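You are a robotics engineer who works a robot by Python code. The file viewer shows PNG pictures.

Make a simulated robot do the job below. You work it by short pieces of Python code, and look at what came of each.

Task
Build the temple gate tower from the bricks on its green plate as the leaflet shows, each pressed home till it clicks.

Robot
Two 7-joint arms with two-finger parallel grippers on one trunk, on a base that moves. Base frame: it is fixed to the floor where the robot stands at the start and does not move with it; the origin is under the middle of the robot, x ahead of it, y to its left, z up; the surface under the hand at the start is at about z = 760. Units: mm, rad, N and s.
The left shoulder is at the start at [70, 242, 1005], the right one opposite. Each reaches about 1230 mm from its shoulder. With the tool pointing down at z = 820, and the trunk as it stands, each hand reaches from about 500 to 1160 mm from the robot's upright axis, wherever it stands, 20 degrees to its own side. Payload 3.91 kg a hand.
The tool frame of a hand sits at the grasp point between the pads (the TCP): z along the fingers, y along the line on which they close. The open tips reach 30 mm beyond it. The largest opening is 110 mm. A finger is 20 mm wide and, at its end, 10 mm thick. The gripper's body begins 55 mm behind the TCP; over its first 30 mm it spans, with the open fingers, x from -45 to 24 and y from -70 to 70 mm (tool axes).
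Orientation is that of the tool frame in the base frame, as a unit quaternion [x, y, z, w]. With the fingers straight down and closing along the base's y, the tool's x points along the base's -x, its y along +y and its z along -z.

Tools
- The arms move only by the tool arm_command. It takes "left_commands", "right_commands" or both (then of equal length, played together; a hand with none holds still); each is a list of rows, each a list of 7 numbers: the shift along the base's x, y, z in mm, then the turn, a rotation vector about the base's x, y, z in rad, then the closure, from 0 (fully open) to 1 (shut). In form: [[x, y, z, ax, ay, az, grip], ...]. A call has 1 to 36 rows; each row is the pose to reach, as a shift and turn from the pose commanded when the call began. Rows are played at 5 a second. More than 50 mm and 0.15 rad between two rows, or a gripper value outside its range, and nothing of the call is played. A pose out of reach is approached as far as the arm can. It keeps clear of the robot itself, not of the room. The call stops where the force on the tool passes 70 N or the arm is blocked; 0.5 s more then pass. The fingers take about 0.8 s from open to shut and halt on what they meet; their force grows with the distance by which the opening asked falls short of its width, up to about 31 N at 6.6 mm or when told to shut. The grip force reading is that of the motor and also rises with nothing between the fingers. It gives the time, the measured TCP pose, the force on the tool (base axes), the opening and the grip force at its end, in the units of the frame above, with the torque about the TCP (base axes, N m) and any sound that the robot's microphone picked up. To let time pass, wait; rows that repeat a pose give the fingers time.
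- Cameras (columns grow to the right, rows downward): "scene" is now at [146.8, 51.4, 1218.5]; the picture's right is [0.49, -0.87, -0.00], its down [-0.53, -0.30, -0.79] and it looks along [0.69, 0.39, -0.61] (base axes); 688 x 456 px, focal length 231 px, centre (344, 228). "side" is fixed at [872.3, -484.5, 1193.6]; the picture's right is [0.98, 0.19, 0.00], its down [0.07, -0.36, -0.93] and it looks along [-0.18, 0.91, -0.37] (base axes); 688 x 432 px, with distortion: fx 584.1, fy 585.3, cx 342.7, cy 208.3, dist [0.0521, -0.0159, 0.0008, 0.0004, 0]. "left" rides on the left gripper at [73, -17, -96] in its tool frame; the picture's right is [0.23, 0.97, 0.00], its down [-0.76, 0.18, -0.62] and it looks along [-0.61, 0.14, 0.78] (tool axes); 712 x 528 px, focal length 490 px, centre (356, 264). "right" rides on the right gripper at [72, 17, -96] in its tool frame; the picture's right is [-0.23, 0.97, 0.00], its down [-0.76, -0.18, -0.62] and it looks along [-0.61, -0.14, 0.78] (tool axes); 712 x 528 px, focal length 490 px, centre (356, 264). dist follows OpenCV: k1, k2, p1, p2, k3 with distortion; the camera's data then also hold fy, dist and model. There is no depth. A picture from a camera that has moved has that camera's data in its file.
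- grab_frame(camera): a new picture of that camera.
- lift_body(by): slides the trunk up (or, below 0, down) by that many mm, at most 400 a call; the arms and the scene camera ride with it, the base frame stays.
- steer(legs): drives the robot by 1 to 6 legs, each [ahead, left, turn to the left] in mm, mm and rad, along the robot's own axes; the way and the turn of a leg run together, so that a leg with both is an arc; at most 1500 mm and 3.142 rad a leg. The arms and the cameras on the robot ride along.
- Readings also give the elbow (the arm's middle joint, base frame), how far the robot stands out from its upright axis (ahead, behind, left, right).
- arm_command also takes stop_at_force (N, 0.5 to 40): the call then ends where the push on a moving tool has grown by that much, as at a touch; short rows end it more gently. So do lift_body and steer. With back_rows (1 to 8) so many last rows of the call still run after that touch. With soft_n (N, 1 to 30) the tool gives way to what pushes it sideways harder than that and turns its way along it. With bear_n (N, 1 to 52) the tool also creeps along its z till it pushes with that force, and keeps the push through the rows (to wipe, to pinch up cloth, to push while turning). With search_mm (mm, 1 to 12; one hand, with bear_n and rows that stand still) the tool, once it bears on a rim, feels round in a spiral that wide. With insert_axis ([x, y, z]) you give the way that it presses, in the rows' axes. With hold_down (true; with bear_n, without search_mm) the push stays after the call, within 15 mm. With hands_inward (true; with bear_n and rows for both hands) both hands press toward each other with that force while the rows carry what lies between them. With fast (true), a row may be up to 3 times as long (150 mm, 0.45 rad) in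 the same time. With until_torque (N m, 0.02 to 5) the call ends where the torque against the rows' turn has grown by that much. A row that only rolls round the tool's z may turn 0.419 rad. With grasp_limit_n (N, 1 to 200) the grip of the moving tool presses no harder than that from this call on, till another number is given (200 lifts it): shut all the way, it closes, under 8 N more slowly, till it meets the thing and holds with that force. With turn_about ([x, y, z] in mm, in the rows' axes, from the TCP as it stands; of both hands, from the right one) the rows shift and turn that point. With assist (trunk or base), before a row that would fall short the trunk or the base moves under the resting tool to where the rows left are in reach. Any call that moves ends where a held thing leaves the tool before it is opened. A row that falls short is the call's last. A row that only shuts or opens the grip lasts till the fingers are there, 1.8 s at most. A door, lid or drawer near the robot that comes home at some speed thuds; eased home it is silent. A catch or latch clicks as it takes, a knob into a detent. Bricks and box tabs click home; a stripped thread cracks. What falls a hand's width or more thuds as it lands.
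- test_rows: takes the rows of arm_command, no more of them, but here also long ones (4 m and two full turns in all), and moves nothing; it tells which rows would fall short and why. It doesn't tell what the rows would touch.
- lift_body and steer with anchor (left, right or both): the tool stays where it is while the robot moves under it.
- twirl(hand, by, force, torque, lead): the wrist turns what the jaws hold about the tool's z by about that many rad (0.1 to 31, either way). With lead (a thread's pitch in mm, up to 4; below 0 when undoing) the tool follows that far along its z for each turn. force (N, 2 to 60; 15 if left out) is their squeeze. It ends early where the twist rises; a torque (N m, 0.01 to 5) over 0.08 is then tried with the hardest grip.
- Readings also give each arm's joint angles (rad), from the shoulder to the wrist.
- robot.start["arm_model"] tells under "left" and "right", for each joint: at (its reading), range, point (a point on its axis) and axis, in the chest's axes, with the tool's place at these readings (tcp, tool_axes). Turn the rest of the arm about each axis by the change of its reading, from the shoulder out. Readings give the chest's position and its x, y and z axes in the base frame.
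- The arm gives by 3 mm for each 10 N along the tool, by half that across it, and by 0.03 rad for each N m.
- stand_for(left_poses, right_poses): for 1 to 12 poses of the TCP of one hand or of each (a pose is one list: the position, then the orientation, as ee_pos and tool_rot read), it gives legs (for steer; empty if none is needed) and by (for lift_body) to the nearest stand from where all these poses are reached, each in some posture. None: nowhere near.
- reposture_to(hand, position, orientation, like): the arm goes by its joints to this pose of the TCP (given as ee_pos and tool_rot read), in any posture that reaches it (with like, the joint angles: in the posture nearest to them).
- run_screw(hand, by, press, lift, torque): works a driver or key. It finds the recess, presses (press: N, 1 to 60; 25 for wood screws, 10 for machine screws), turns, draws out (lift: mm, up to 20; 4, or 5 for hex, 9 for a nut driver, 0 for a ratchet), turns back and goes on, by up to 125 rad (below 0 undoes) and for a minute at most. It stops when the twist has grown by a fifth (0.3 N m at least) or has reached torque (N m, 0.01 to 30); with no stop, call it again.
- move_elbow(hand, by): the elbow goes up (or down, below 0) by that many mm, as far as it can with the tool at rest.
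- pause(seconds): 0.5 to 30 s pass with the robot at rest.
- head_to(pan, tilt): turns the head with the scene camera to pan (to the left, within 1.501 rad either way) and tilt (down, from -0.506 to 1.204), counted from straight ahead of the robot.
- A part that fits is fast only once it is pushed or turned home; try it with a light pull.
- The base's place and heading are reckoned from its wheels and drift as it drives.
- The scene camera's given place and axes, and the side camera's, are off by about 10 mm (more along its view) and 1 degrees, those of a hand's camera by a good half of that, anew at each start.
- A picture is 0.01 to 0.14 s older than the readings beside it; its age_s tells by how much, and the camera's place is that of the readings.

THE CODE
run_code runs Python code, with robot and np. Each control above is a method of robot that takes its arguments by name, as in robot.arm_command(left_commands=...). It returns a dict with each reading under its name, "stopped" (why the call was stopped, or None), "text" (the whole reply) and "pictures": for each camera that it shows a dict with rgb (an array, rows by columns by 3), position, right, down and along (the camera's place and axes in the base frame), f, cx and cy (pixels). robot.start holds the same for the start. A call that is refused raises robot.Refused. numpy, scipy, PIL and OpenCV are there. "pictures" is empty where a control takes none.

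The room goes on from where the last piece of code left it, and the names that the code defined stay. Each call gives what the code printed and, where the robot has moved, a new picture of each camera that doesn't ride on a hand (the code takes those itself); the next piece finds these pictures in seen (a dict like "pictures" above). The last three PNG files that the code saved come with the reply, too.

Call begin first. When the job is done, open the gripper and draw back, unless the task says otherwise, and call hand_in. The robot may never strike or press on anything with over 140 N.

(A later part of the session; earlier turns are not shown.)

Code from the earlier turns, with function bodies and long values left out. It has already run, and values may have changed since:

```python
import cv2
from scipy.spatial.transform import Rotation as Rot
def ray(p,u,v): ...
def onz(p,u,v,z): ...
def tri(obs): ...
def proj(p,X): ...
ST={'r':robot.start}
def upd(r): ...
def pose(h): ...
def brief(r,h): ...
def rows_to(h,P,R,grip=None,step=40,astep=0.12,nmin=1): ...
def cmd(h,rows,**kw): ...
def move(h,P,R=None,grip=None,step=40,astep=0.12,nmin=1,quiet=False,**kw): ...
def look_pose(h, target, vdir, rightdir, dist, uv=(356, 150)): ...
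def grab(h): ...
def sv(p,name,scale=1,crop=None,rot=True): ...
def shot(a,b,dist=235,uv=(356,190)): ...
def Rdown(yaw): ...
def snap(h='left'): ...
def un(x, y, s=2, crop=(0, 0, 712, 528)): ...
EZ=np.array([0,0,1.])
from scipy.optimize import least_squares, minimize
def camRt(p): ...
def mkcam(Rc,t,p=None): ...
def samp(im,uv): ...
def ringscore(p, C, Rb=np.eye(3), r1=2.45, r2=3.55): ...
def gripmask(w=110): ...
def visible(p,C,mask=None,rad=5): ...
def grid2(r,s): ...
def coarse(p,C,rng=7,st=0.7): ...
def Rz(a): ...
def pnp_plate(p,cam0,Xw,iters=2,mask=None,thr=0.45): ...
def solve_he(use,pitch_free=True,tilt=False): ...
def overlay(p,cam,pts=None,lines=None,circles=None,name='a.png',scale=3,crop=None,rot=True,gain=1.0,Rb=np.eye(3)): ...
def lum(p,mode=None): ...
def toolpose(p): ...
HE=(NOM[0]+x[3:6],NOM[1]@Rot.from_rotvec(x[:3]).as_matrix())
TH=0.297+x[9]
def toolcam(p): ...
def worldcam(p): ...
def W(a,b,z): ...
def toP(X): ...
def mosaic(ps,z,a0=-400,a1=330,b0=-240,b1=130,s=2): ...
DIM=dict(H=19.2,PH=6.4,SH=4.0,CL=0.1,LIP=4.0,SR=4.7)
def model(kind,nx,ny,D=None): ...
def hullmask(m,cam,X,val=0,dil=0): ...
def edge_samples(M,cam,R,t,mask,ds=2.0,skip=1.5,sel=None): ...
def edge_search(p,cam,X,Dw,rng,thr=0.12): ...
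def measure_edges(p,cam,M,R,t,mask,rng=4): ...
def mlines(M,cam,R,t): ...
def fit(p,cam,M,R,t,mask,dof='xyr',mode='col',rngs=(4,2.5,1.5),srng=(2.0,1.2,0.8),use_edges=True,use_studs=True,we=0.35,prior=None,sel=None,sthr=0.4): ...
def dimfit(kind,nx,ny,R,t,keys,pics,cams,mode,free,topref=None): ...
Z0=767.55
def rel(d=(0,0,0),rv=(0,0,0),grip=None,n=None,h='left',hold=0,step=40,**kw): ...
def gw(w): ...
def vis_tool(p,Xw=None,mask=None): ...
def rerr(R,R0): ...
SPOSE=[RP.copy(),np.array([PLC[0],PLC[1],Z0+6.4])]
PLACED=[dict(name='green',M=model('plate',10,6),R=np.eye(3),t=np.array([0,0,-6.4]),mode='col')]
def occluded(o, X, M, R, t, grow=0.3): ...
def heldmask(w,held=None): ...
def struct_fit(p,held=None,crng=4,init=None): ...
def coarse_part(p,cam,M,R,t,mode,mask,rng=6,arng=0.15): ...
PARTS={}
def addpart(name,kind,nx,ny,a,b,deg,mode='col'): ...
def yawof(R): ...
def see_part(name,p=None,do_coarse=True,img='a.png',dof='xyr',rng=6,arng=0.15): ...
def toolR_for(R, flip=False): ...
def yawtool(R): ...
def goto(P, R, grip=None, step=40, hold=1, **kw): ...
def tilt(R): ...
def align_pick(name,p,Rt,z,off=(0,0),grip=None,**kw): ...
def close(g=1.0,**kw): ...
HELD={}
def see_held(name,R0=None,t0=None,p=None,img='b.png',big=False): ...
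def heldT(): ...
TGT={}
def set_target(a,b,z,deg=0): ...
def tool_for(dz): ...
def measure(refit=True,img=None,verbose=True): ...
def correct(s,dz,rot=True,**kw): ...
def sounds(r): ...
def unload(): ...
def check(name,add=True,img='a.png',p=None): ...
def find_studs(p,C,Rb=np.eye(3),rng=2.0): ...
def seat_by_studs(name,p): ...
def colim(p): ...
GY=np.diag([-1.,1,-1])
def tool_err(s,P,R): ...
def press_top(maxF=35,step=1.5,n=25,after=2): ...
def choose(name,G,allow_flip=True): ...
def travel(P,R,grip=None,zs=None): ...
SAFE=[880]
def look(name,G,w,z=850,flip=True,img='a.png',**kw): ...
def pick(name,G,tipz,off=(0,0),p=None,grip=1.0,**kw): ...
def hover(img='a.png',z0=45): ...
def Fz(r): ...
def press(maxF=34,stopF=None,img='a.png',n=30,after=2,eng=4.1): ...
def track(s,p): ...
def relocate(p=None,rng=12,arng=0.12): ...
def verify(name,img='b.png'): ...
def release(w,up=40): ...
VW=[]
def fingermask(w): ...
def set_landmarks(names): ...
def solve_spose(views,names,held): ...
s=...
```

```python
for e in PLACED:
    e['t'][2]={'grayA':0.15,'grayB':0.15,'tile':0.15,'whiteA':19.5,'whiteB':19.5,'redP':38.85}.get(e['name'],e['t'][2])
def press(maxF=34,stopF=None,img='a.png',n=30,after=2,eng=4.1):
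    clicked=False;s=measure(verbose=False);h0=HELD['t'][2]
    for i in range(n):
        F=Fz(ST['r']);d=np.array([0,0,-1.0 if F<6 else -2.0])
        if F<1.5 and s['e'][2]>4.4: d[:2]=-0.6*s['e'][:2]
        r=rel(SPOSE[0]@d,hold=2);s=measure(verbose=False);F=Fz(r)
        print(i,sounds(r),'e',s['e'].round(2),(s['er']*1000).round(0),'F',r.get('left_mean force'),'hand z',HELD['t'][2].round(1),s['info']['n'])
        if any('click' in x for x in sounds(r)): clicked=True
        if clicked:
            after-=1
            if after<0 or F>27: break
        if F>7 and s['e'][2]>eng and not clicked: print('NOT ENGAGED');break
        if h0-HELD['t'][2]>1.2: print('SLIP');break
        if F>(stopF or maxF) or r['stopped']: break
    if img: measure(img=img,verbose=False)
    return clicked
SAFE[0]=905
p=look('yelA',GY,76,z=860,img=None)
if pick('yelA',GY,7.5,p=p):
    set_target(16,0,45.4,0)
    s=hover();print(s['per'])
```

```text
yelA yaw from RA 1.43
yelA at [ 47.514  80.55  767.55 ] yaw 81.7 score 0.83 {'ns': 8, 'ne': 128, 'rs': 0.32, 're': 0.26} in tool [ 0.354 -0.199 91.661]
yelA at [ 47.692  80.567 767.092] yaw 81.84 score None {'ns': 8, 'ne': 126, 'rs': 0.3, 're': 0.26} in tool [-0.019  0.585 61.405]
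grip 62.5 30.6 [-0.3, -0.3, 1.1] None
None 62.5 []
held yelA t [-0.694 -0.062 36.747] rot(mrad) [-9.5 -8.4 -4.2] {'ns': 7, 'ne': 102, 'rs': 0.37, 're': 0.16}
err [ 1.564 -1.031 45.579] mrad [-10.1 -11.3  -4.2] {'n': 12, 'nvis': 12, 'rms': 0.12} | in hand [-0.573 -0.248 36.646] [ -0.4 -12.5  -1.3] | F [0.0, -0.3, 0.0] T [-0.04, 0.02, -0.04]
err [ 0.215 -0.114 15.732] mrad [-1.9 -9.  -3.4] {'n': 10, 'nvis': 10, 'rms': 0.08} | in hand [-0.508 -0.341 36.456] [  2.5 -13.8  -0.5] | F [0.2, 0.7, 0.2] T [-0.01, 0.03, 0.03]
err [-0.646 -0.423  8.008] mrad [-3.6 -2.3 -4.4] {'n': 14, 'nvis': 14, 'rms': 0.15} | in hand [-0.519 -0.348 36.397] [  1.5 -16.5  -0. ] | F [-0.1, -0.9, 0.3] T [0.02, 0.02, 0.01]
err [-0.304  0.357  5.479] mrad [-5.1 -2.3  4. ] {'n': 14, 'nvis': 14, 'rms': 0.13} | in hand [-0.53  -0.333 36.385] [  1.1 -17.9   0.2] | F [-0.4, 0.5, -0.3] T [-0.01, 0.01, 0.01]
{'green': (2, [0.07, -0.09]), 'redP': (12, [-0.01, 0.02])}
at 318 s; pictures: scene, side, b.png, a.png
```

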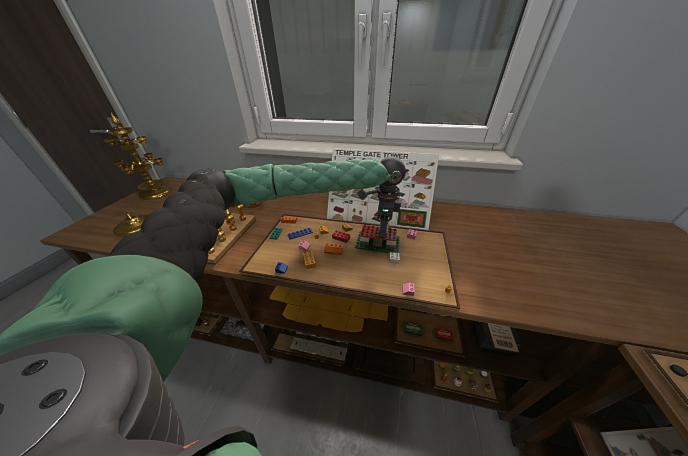

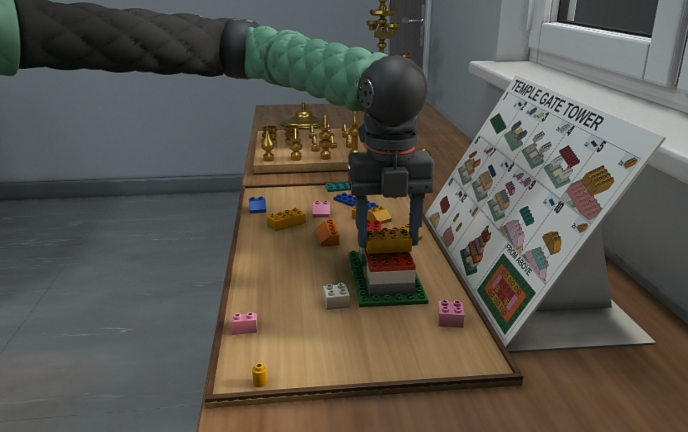

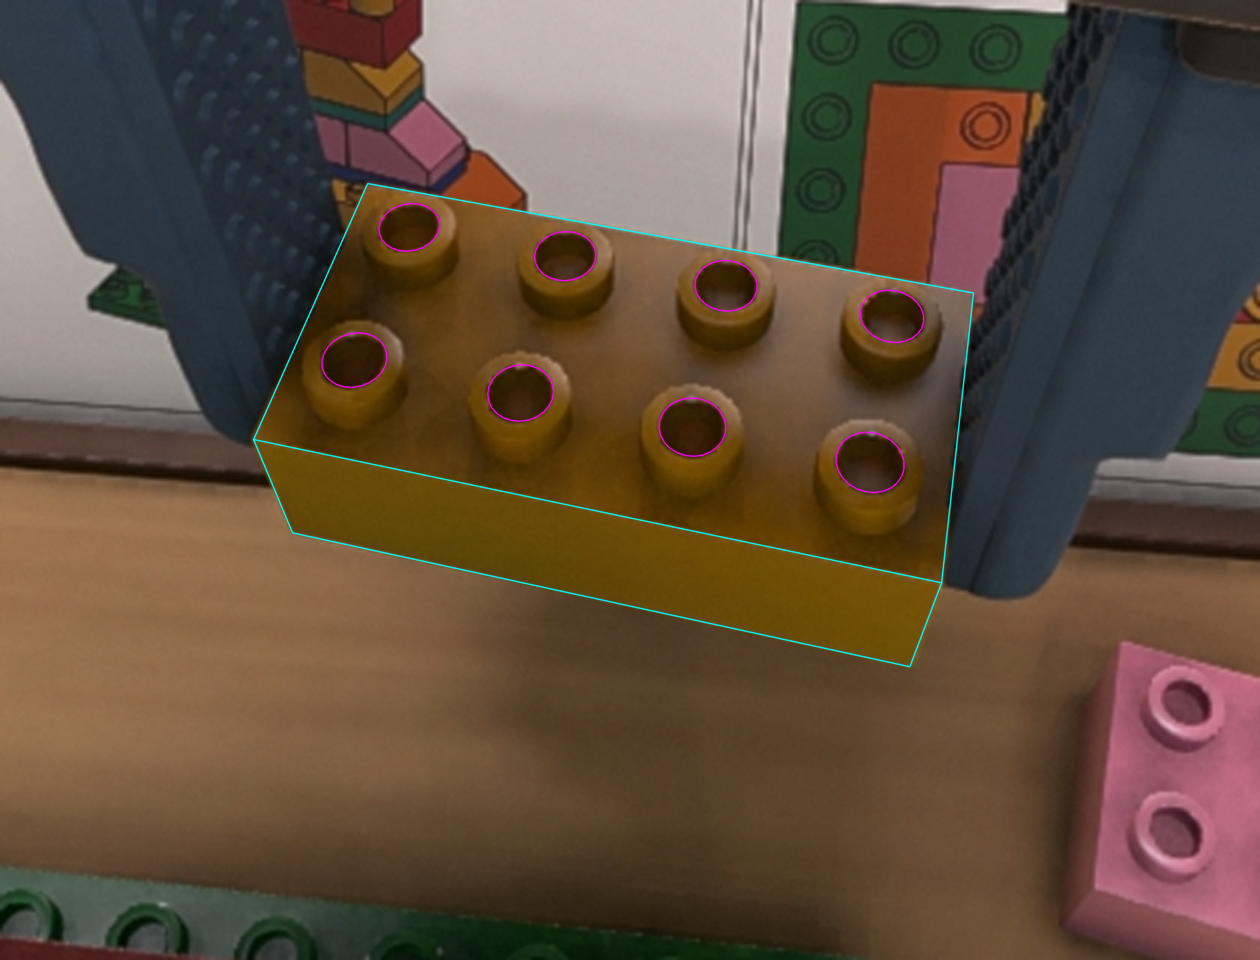

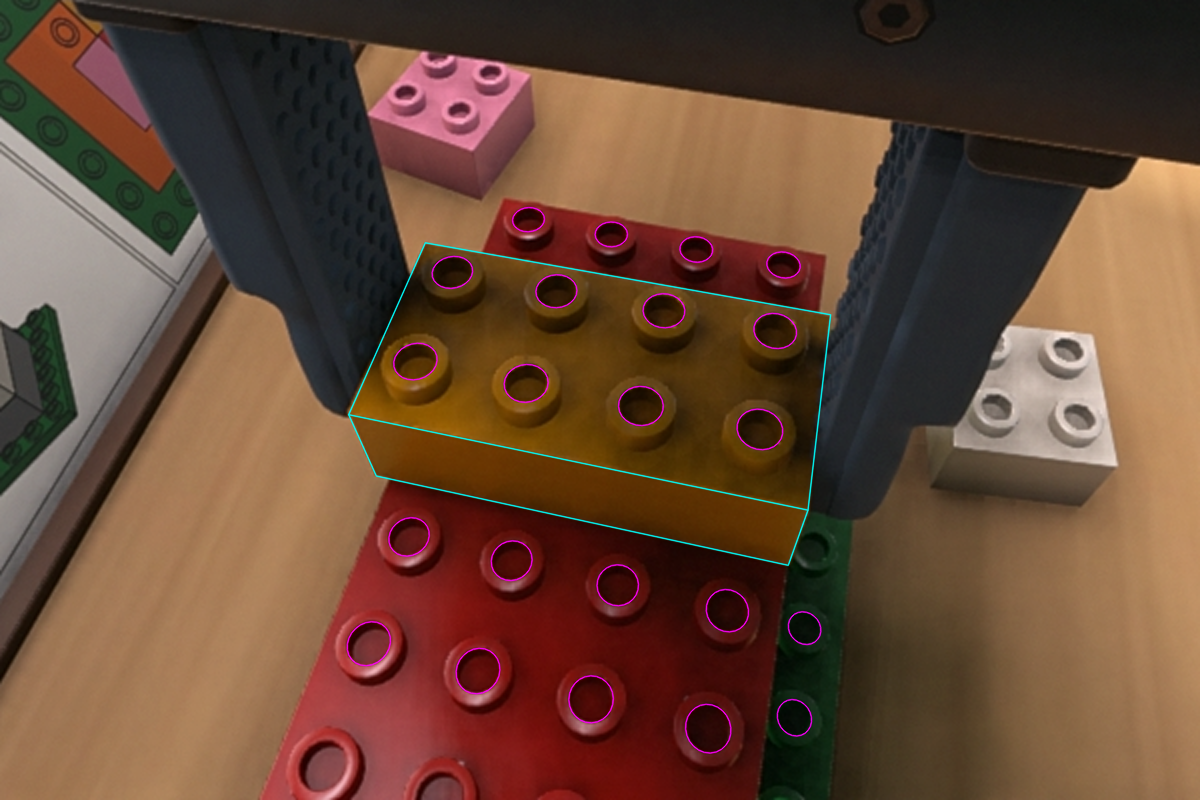

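```python
ok=press(img=None)
if ok:
    release(76);verify('yelA')
    addpart('yelB','brick',2,4,-224,-143,28)
    p=look('yelB',GY,76,z=860)
```

```text
0 [] e [-0.04 -0.19  5.21] [-7. -2.  3.] F [-0.85, -0.22, -0.26] hand z 36.3 14
1 [] e [0.17 0.32 3.87] [-5. -3.  4.] F [0.28, -0.2, 0.01] hand z 36.4 14
2 [] e [ 0.46 -0.11  3.35] [-4. -3. -1.] F [0.49, 0.25, 1.49] hand z 36.4 14
3 [] e [ 0.46 -0.09  3.33] [-5. -3. -1.] F [-1.12, 0.16, 3.27] hand z 36.4 14
4 [] e [ 0.44 -0.1   3.23] [-4. -5. -1.] F [-0.19, -1.51, 5.98] hand z 36.4 14
5 [] e [ 0.43 -0.08  3.14] [-4. -6. -1.] F [0.01, -1.94, 7.06] hand z 36.4 14
6 [] e [ 0.44 -0.1   2.98] [-3. -6. -1.] F [-0.68, -1.78, 11.82] hand z 36.3 14
7 [] e [ 0.43 -0.11  2.8 ] [-4. -6. -1.] F [-1.43, -1.18, 15.84] hand z 36.3 14
8 [] e [ 0.43 -0.1   2.55] [-2. -5. -1.] F [-2.03, -0.98, 20.41] hand z 36.4 14
9 ['heard: click'] e [ 0.48 -0.05 -0.15] [-4. -7. -1.] F [-2.24, -1.0, 18.87] hand z 36.3 14
10 [] e [ 0.5  -0.06 -0.25] [-2. -9. -1.] F [-2.23, -0.49, 22.02] hand z 36.3 14
11 [] e [ 0.52 -0.06 -0.35] [-1. -7. -1.] F [-2.17, 2.82, 26.99] hand z 36.4 14
unloaded [-1.3, -1.1, 2.7] []
released []
relocate 0.62 0.0 [-0.294 -0.956  0.   ]
seat yelA [ 0.375 -0.216 -0.181] [-8.4 -8.5 -3.5] {'ns': 8, 'ne': 129, 'rs': 0.23, 're': 0.11} {'n': 22, 'nvis': 22, 'rms': 0.14} {'green': (3, [0.15, -0.05]), 'redP': (11, [-0.09, 0.04]), 'yelA': (8, [0.05, -0.03])}
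plate now at [ -2.224   0.761 773.397] yaw -0.63
yelA height over seat by studs 0.09 +- 0.07 8 {'n': 22, 'nvis': 22, 'rms': 0.14}
yelB yaw from RA 0.49
yelB at [-222.529 -142.49   767.55 ] yaw 29.5 score 0.85 {'ns': 8, 'ne': 130, 'rs': 0.49, 're': 0.31} in tool [-1.454 -3.071 89.922]
at 337 s; pictures: scene, side, b.png, a.png
```

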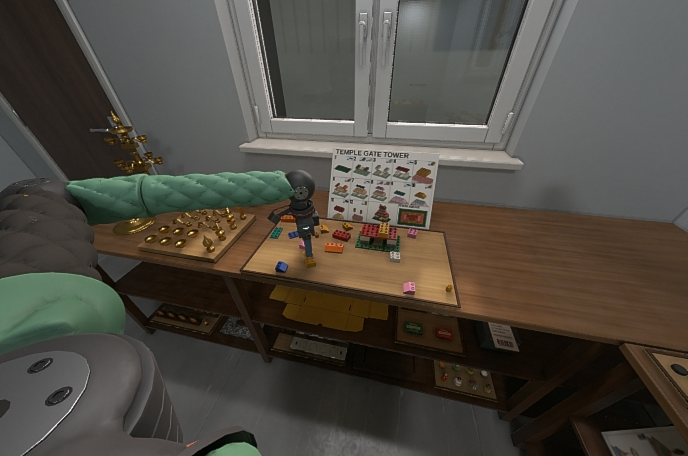

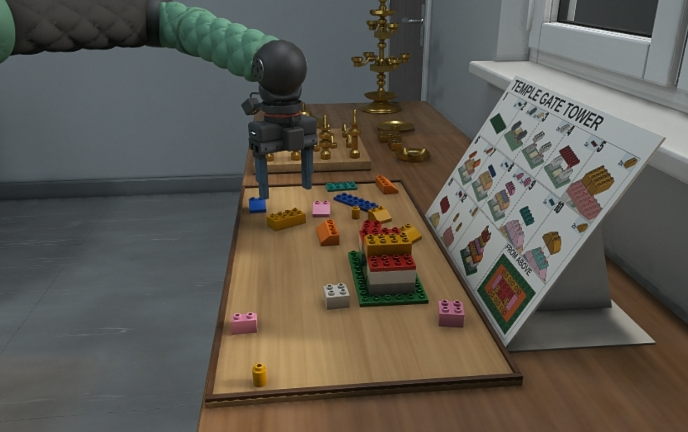

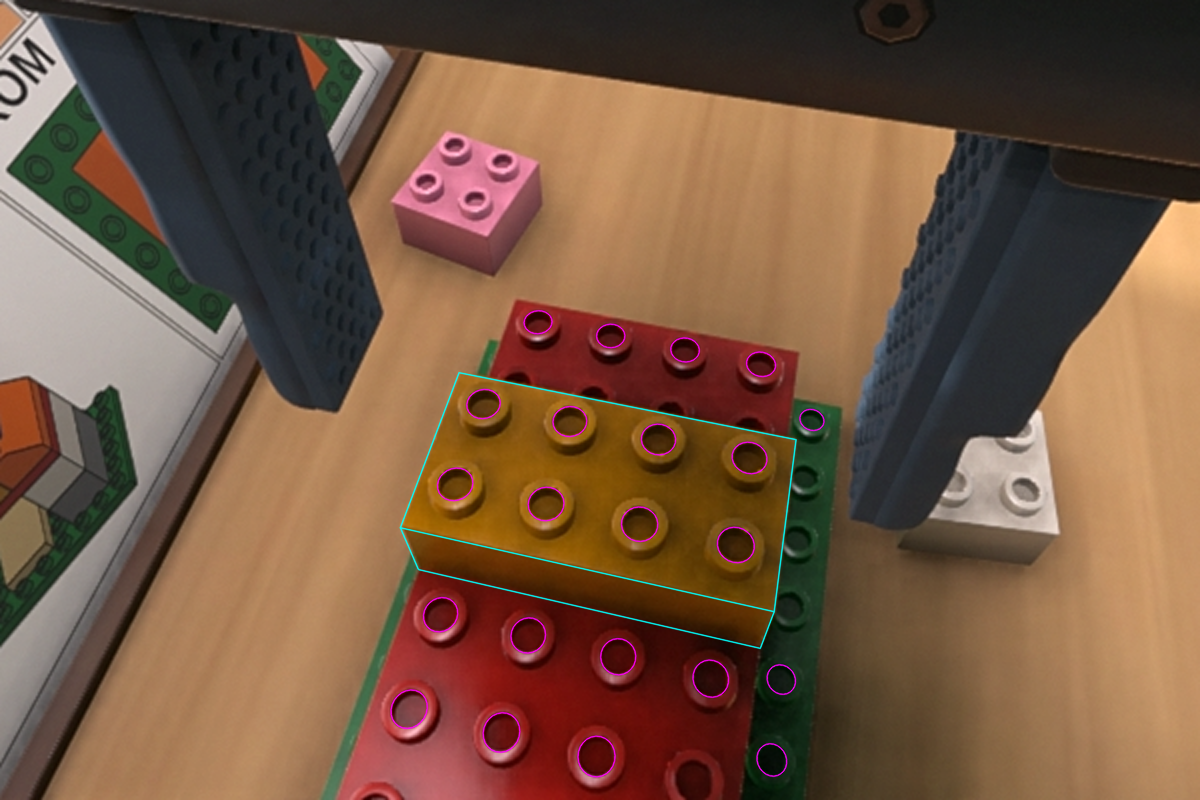

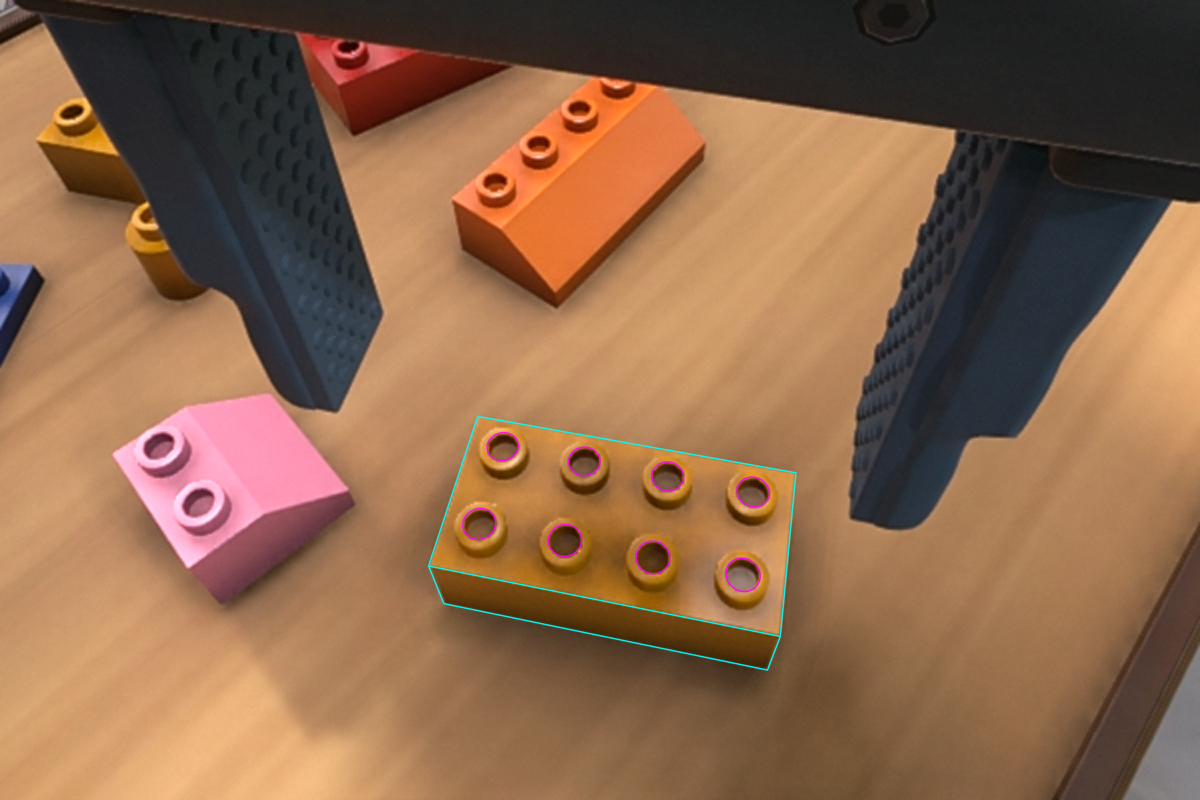

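```python
def correct(s,dz,rot=True,off=(0,0),**kw):
    Rs=SPOSE[0]
    dR=Rot.from_rotvec(-s['er']*(1 if rot is True else np.array(rot))).as_matrix()
    Pn=TGT['t']+[off[0],off[1],dz]-dR@s['R']@HELD['t']
    r=rel(Rs@(Pn-s['P']),Rs@Rot.from_matrix(dR).as_rotvec(),hold=2,**kw)
    if r['stopped']: print('STOPPED',r['stopped'])
    return r
def hover(img='a.png',z0=45,away=None,fin=(0,0)):
    a=np.zeros(2) if away is None else np.array(away,float);fin=np.array(fin,float)
    P,R=tool_for(z0);travel(P,R);s=measure()
    if away is not None:
        correct(s,28,rot=(0.6,0.6,1),off=a);s=measure()
        correct(s,15,rot=(0.6,0.6,1),off=a,stop_at_force=4);s=measure()
    else:
        correct(s,15,rot=(0.6,0.6,1));s=measure()
    correct(s,7.5,rot=(0.6,0.6,1),off=a*0.7);s=measure()
    for i in range(3):
        correct(s,5.8,rot=(0.3,0.3,0.6),off=fin);s=measure(img=img)
        if np.linalg.norm(s['e'][:2]-fin)<0.5: break
    return s
if pick('yelB',GY,7.5,p=p):
    set_target(-16,0,45.4,0)
    s=hover(away=(-2,0));print(s['per'])
```

```text
yelB at [-221.657 -142.284  767.35 ] yaw 29.44 score None {'ns': 8, 'ne': 127, 'rs': 0.22, 're': 0.28} in tool [-0.611  0.819 61.716]
grip 62.8 30.9 [0.3, 0.3, 0.9] None
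None 62.8 []
held yelB t [ 0.414 -0.092 37.127] rot(mrad) [-9.7 -6.5 -2.5] {'ns': 7, 'ne': 103, 'rs': 0.22, 're': 0.14}
err [-1.426 -0.031 47.636] mrad [ 0.2  6.5 -0.4] {'n': 18, 'nvis': 18, 'rms': 0.13} | in hand [ 0.575 -0.293 36.878] [-0.3 -5.7 -0.2] | F [0.6, -0.3, 0.0] T [-0.03, 0.04, -0.02]
err [-2.034  0.29  27.935] mrad [-1.9 -1.3 -1. ] {'n': 18, 'nvis': 18, 'rms': 0.14} | in hand [ 0.603 -0.323 36.838] [ 0.8 -5.4  0.2] | F [-0.6, -0.3, -0.5] T [0.0, 0.02, 0.02]
err [-2.745 -0.35  15.423] mrad [-1.2 -3.2 -1.3] {'n': 18, 'nvis': 18, 'rms': 0.17} | in hand [ 0.612 -0.348 36.773] [ 1.2 -6.8  0.9] | F [0.1, -0.6, -0.7] T [-0.03, -0.02, -0.01]
err [-0.922  0.207  7.401] mrad [-0.6 -3.9 -0.9] {'n': 22, 'nvis': 22, 'rms': 0.18} | in hand [ 0.582 -0.337 36.776] [ 0.1 -7.8  1. ] | F [0.1, -0.8, -0.2] T [0.01, 0.0, 0.02]
err [ 0.273 -0.291  5.324] mrad [-1.8 -5.4 -1.9] {'n': 22, 'nvis': 22, 'rms': 0.2} | in hand [ 0.571 -0.343 36.756] [ 0.5 -9.5  1.7] | F [0.3, 0.4, -0.3] T [-0.02, -0.02, 0.04]
{'green': (2, [0.42, -0.29]), 'redP': (12, [-0.13, 0.04]), 'yelA': (8, [0.14, -0.03])}
at 350 s; pictures: scene, side, b.png, a.png
```

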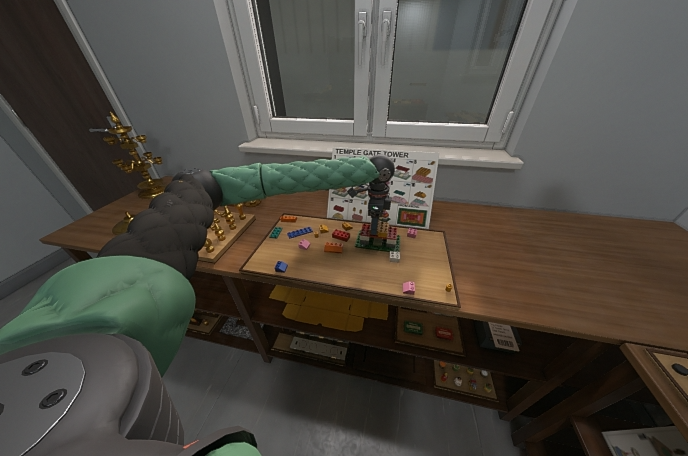

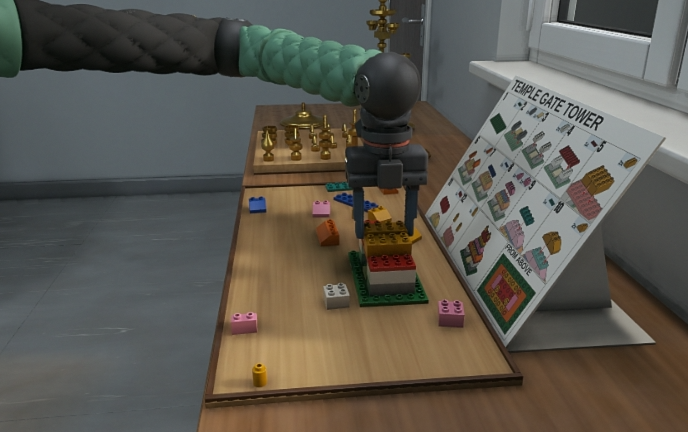

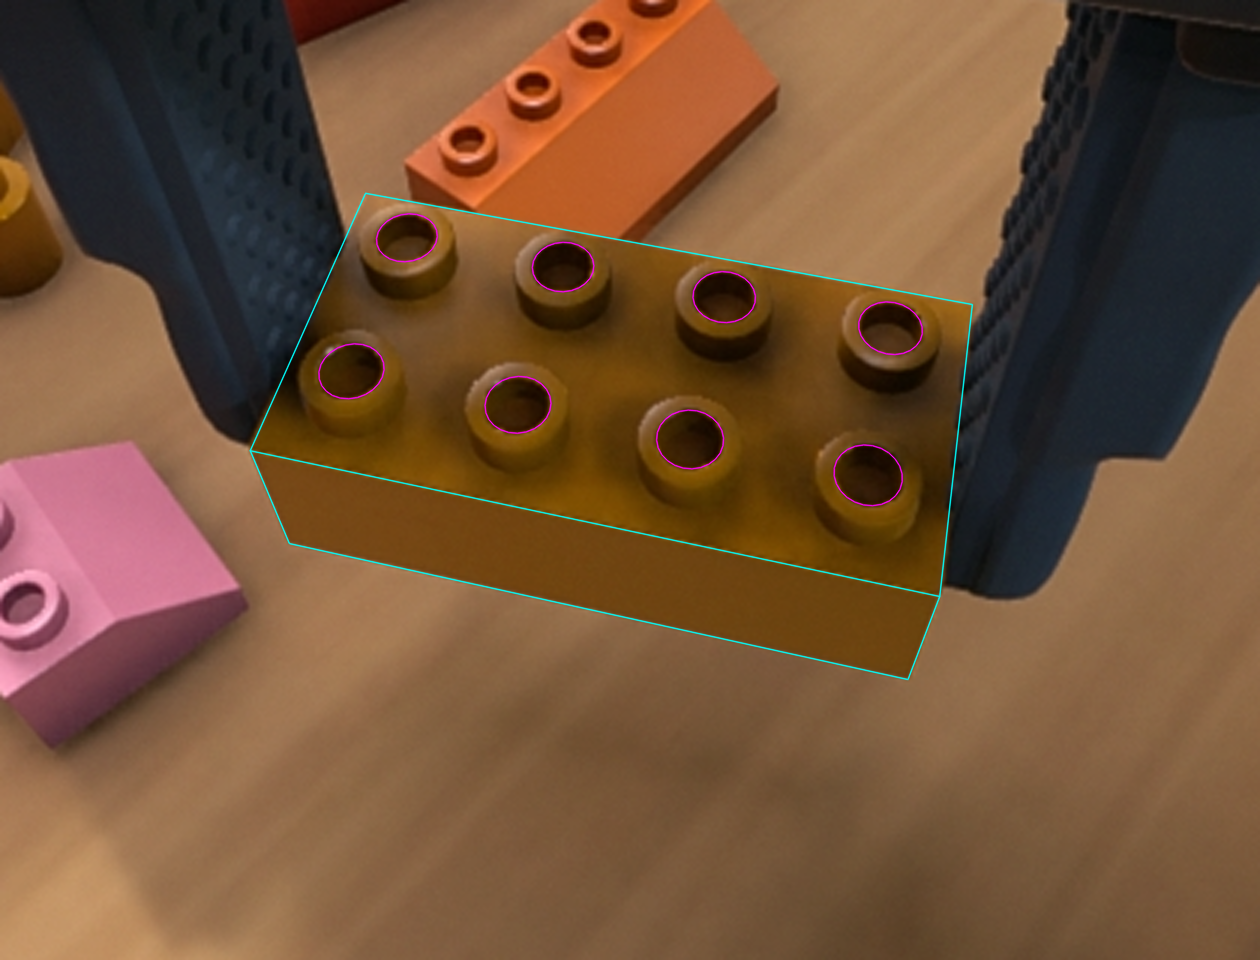

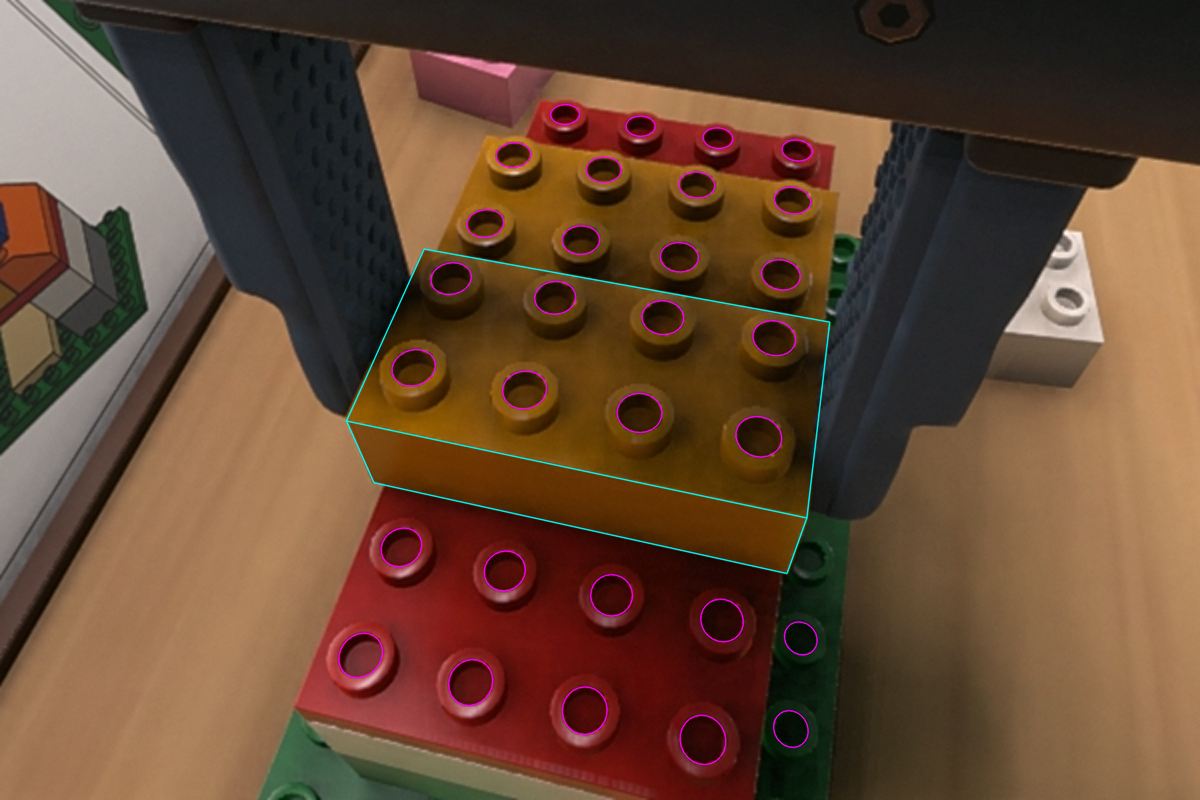

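```python
ok=press(img=None)
if ok:
    release(76);verify('yelB')
    SAFE[0]=920
    GYF=np.diag([1.,-1,-1])
    addpart('orA','slope',2,4,-155,-74,-87)
    p=look('orA',GYF,76,z=850,flip=False)
```

```text
0 [] e [0.13 0.21 3.85] [-3. -6. -2.] F [0.2, 0.12, -0.07] hand z 36.8 22
1 [] e [ 0.25 -0.27  3.63] [-1. -6. -2.] F [-0.13, 0.11, -0.17] hand z 36.8 22
2 [] e [ 0.52 -0.05  3.07] [-1. -6. -1.] F [-0.71, -0.58, 2.33] hand z 36.8 22
3 [] e [ 0.52 -0.05  3.04] [-0. -6. -1.] F [0.44, 1.19, 3.23] hand z 36.8 22
4 [] e [ 0.52 -0.06  3.  ] [ 1. -6. -1.] F [1.43, 0.85, 5.35] hand z 36.8 22
5 [] e [ 0.53 -0.07  2.85] [ 1. -6. -1.] F [0.51, 1.15, 9.13] hand z 36.8 22
6 [] e [ 0.53 -0.06  2.74] [ 1. -6. -1.] F [-0.05, 1.56, 11.92] hand z 36.8 22
7 [] e [ 0.52 -0.08  2.62] [ 1. -5. -1.] F [-0.49, 1.65, 16.28] hand z 36.8 22
8 [] e [ 0.52 -0.06  2.38] [ 2. -5. -1.] F [-0.81, 2.59, 20.19] hand z 36.8 22
9 ['heard: click'] e [ 0.5  -0.03 -0.39] [-3. -3. -1.] F [-1.36, 2.03, 19.08] hand z 36.8 22
10 [] e [ 0.51 -0.04 -0.39] [-3. -5. -1.] F [-1.04, 2.54, 23.03] hand z 36.8 22
11 [] e [ 0.5  -0.05 -0.39] [-3. -4. -1.] F [-2.35, 2.82, 27.13] hand z 36.8 22
unloaded [1.9, 0.3, 3.1] []
released []
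relocate 0.65 0.0 [0.294 0.956 0.   ]
seat yelB [ 0.347 -0.226 -0.225] [-9.1 -7.  -3.3] {'ns': 8, 'ne': 129, 'rs': 0.15, 're': 0.15} {'n': 29, 'nvis': 29, 'rms': 0.13} {'green': (2, [0.16, -0.17]), 'redP': (11, [-0.11, 0.06]), 'yelA': (8, [0.02, 0.05]), 'yelB': (8, [0.08, -0.09])}
plate now at [ -1.922   1.457 773.101] yaw -0.53
yelB height over seat by studs 0.13 +- 0.05 8 {'n': 29, 'nvis': 29, 'rms': 0.13}
orA yaw from RA 1.62
orA at [-153.357  -72.638  767.55 ] yaw -86.3 score 0.68 {'ns': 4, 'ne': 115, 'rs': 0.42, 're': 0.2} in tool [-1.157 -2.578 82.424]
at 370 s; pictures: scene, side, b.png, a.png
```

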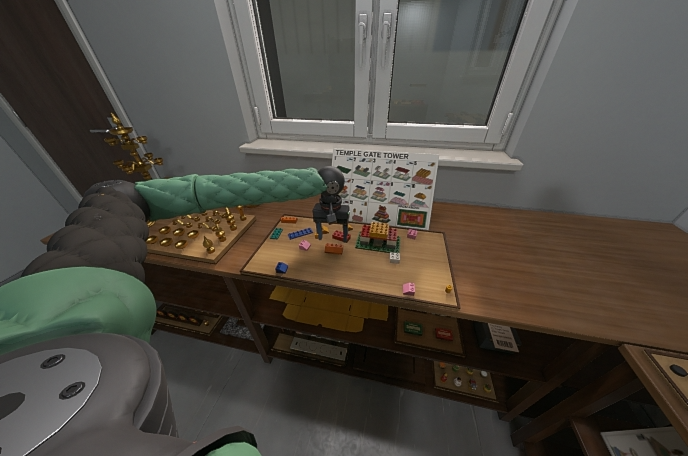

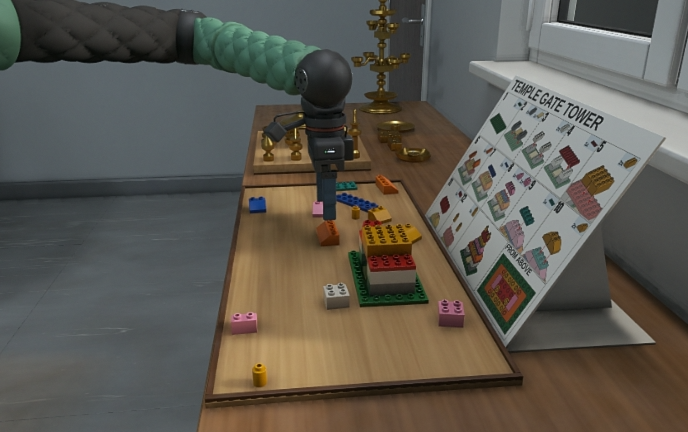

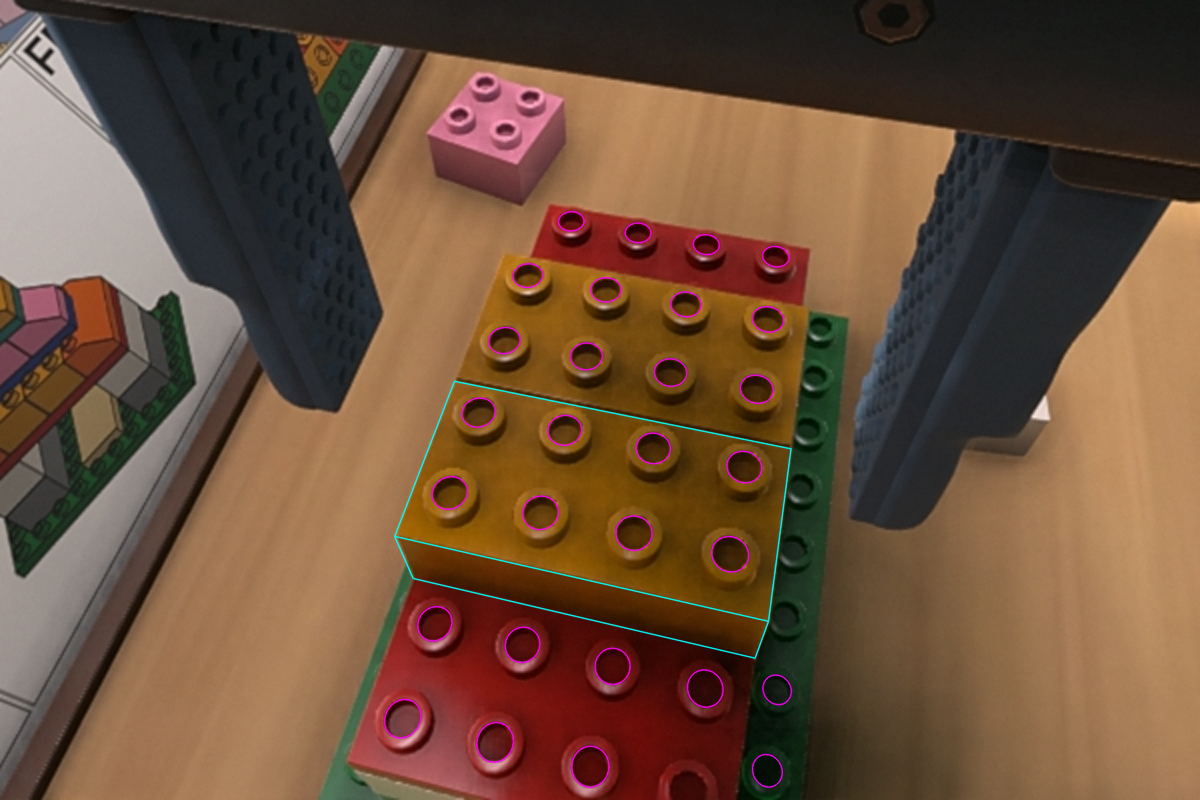

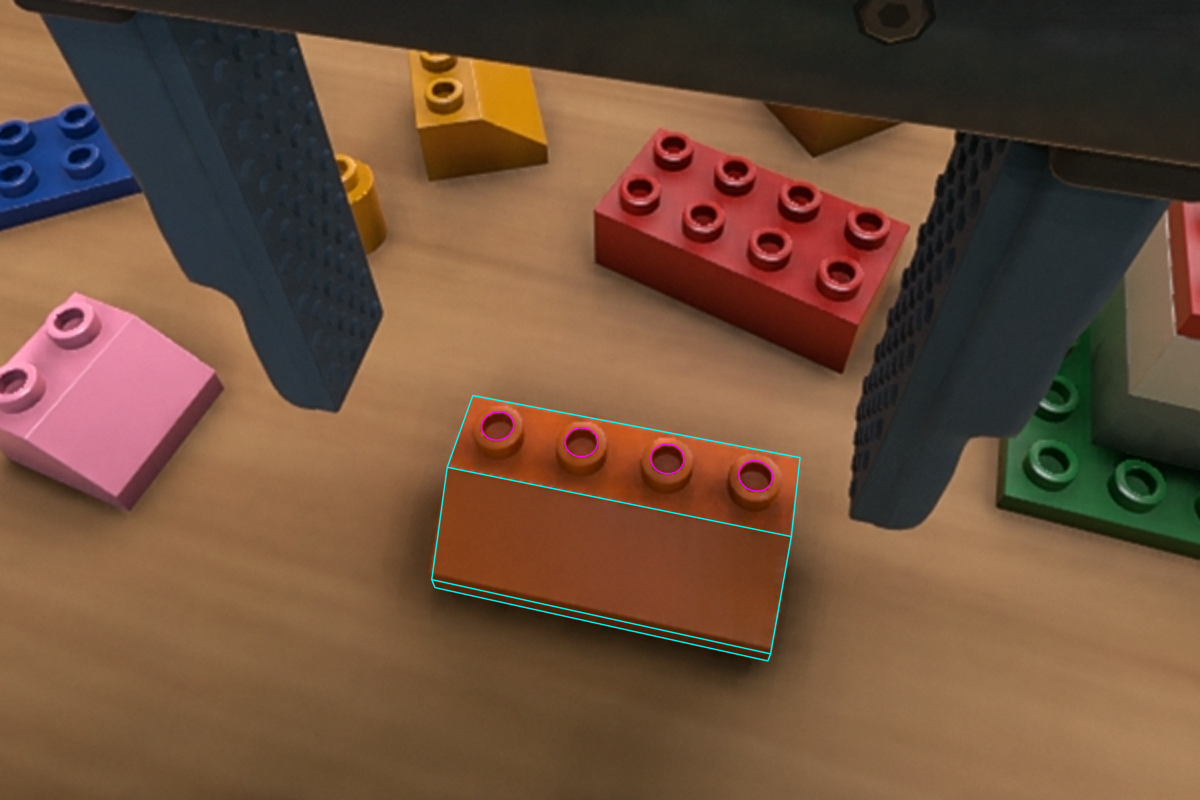

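```python
addpart('pinkA','slope',2,2,-262,-76,-7)
cam=worldcam(p);mask=fingermask(p['w'])
for lip in (5.5,6.0,6.4,7.0,7.5,8.0):
    DIM['LIP']=lip;out=[]
    for n in('orA','pinkA'):
        q=PARTS[n];M=model('slope',2,q['M']['ny'])
        sc,R,t=coarse_part(p,cam,M,q['R'],q['t'],'col',mask,5,0.09)
        R,t,info=fit(p,cam,M,R,t,mask,'xyzr','col')
        Pm,qq,nn,Id=measure_edges(p,cam,M,R,t,mask,3);e=((proj(cam,Pm@R.T+t)-qq)*nn).sum(1)
        out.append((n,t[2].round(2),info['rs'],{int(k):round(float(np.median(e[Id==k])),2) for k in np.unique(Id)}))
        if lip==6.4: q['R'],q['t']=R,t*[1,1,0]+[0,0,Z0]
    print(lip,out)
DIM['LIP']=6.4
L=[]
for n in('orA','pinkA'):
    q=PARTS[n];q['M']=model('slope',2,q['M']['ny']);L+=mlines(q['M'],cam,q['R'],q['t'])
overlay(p,cam,lines=L,name='a.png',scale=3.5,crop=(240,50,700,270),gain=1.4)
```

```text
5.5 [('orA', np.float64(766.88), 0.46, {3: 0.17, 4: 0.44, 5: -0.18, 6: -0.57, 7: 0.61, 8: 1.07, 9: -0.03, 10: 0.23, 11: -0.2, 14: -0.14}), ('pinkA', np.float64(766.6), 0.72, {1: -0.35, 3: 0.23, 4: 0.32, 5: -0.24, 6: -0.76, 7: -0.02, 8: 1.29, 9: -0.18, 10: -0.12, 11: 0.61, 13: -0.1, 14: -0.17})]
6.0 [('orA', np.float64(766.92), 0.44, {3: 0.2, 4: 0.43, 5: -0.06, 6: -0.53, 7: 0.49, 8: 0.69, 9: 0.0, 10: 0.22, 11: -0.17, 14: -0.05}), ('pinkA', np.float64(766.7), 0.68, {1: -0.27, 3: 0.24, 4: 0.13, 5: -0.13, 6: -0.6, 7: -0.05, 8: 0.73, 9: -0.17, 10: -0.11, 11: 0.72, 13: -0.16, 14: -0.19})]
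6.4 [('orA', np.float64(766.96), 0.4, {3: 0.24, 4: 0.41, 5: -0.01, 6: -0.42, 7: 0.45, 8: 0.35, 9: 0.04, 10: 0.22, 11: -0.13, 14: -0.03}), ('pinkA', np.float64(766.62), 0.51, {1: -0.23, 3: 0.27, 4: 0.04, 5: 0.03, 6: -0.47, 7: -0.02, 8: 0.29, 9: -0.25, 10: -0.1, 11: -0.9, 13: -0.18, 14: 0.01})]
7.0 [('orA', np.float64(767.03), 0.3, {3: 0.37, 4: 0.38, 5: 0.18, 6: -0.3, 7: 0.21, 8: 0.0, 9: 0.11, 10: 0.22, 11: 0.02, 14: 0.01}), ('pinkA', np.float64(766.47), 0.16, {1: -0.18, 3: 0.45, 4: 0.17, 5: 0.48, 6: -0.35, 7: 0.07, 8: -0.02, 9: -0.35, 10: -0.12, 11: -0.55, 13: -0.31, 14: 0.51})]
7.5 [('orA', np.float64(767.1), 0.23, {3: 0.45, 4: -0.2, 5: 0.29, 6: -0.16, 7: -0.0, 8: -0.29, 9: 0.19, 10: 0.22, 11: 0.16, 14: 0.21}), ('pinkA', np.float64(766.72), 0.06, {1: -0.06, 3: 0.6, 4: 0.11, 5: 0.78, 6: -0.13, 7: 0.05, 8: -0.39, 9: -0.33, 10: -0.26, 11: -0.34, 13: -0.34, 14: 0.62})]
8.0 [('orA', np.float64(767.14), 0.18, {3: 0.5, 4: -0.22, 5: 0.38, 6: -0.02, 7: -0.21, 8: -0.69, 9: 0.22, 10: 0.11, 11: 0.23, 14: 0.23}), ('pinkA', np.float64(766.86), 0.05, {1: -0.01, 3: 0.63, 4: 0.01, 5: 0.9, 6: -0.02, 7: 0.01, 8: -1.0, 9: -0.34, 10: -0.28, 11: -0.22, 13: -0.33, 14: 0.72})]
at 370 s; pictures: a.png
```

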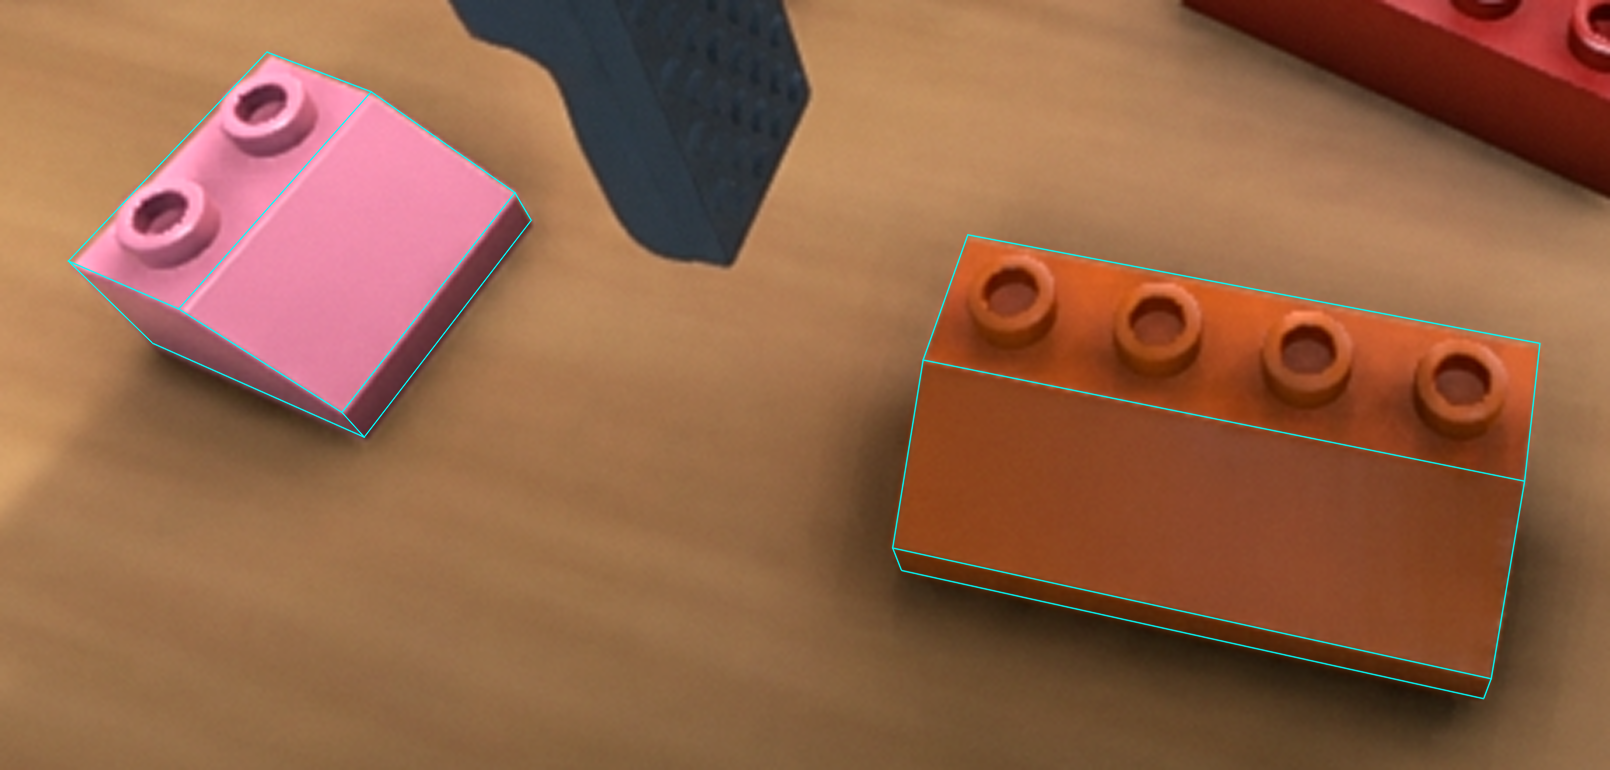

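```python
DIM['LIP']=7.1
for n in('orA','pinkA'):
    q=PARTS[n];q['M']=model('slope',2,q['M']['ny'])
if pick('orA',GYF,3.0,off=(-0.5,0)):
    set_target(-48,0,45.4,180)
    s=hover(away=(-2,0));print(s['per'])
```

```text
orA at [-153.344  -72.644  767.55 ] yaw -86.35 score None {'ns': 4, 'ne': 148, 'rs': 0.41, 're': 0.13} in tool [-1.15  -2.59  82.424]
orA at [-152.899  -72.218  767.515] yaw -86.39 score None {'ns': 4, 'ne': 147, 'rs': 0.19, 're': 0.12} in tool [ 0.568  0.254 59.52 ]
grip 62.7 31.3 [0.1, 0.1, 0.7] None
None 62.7 []
held orA t [ 0.516 -0.285 32.909] rot(mrad) [ -2.7 -16.2  -3.5] {'ns': 4, 'ne': 121, 'rs': 0.14, 're': 0.26}
err [ 0.943 -0.479 46.939] mrad [-24.3  12.  -11.1] {'n': 20, 'nvis': 20, 'rms': 0.11} | in hand [ 0.724 -0.445 32.786] [15.6  0.4  6.8] | F [-0.8, -0.1, 0.1] T [0.0, 0.01, 0.0]
err [-2.075 -0.25  27.568] mrad [-3.9  3.2 -2.6] {'n': 19, 'nvis': 19, 'rms': 0.11} | in hand [ 0.762 -0.439 32.653] [10.8 -3.2  5.7] | F [0.6, 0.6, 0.3] T [-0.03, 0.06, 0.0]
err [-1.883 -0.84  15.328] mrad [1.2 5.5 9.7] {'n': 15, 'nvis': 15, 'rms': 0.14} | in hand [ 0.783 -0.394 32.639] [ 5.5 -2.1  2.2] | F [-0.2, 0.6, -0.9] T [0.0, -0.02, -0.02]
err [-1.629  0.286  7.053] mrad [ 1.5 -3.3 -4.6] {'n': 15, 'nvis': 15, 'rms': 0.14} | in hand [ 0.777 -0.392 32.645] [ 5.1 -2.2  1.9] | F [-0.1, -0.1, -0.1] T [0.02, 0.06, -0.01]
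err [0.378 0.172 5.829] mrad [ 1.5 -3.8 -5.7] {'n': 15, 'nvis': 15, 'rms': 0.14} | in hand [ 0.769 -0.389 32.634] [ 4.8 -3.6  2. ] | F [-0.4, 0.3, -0.8] T [0.0, 0.01, -0.03]
{'green': (7, [-0.01, -0.03]), 'yelB': (8, [0.01, 0.02])}
at 386 s; pictures: scene, side, b.png, a.png
```

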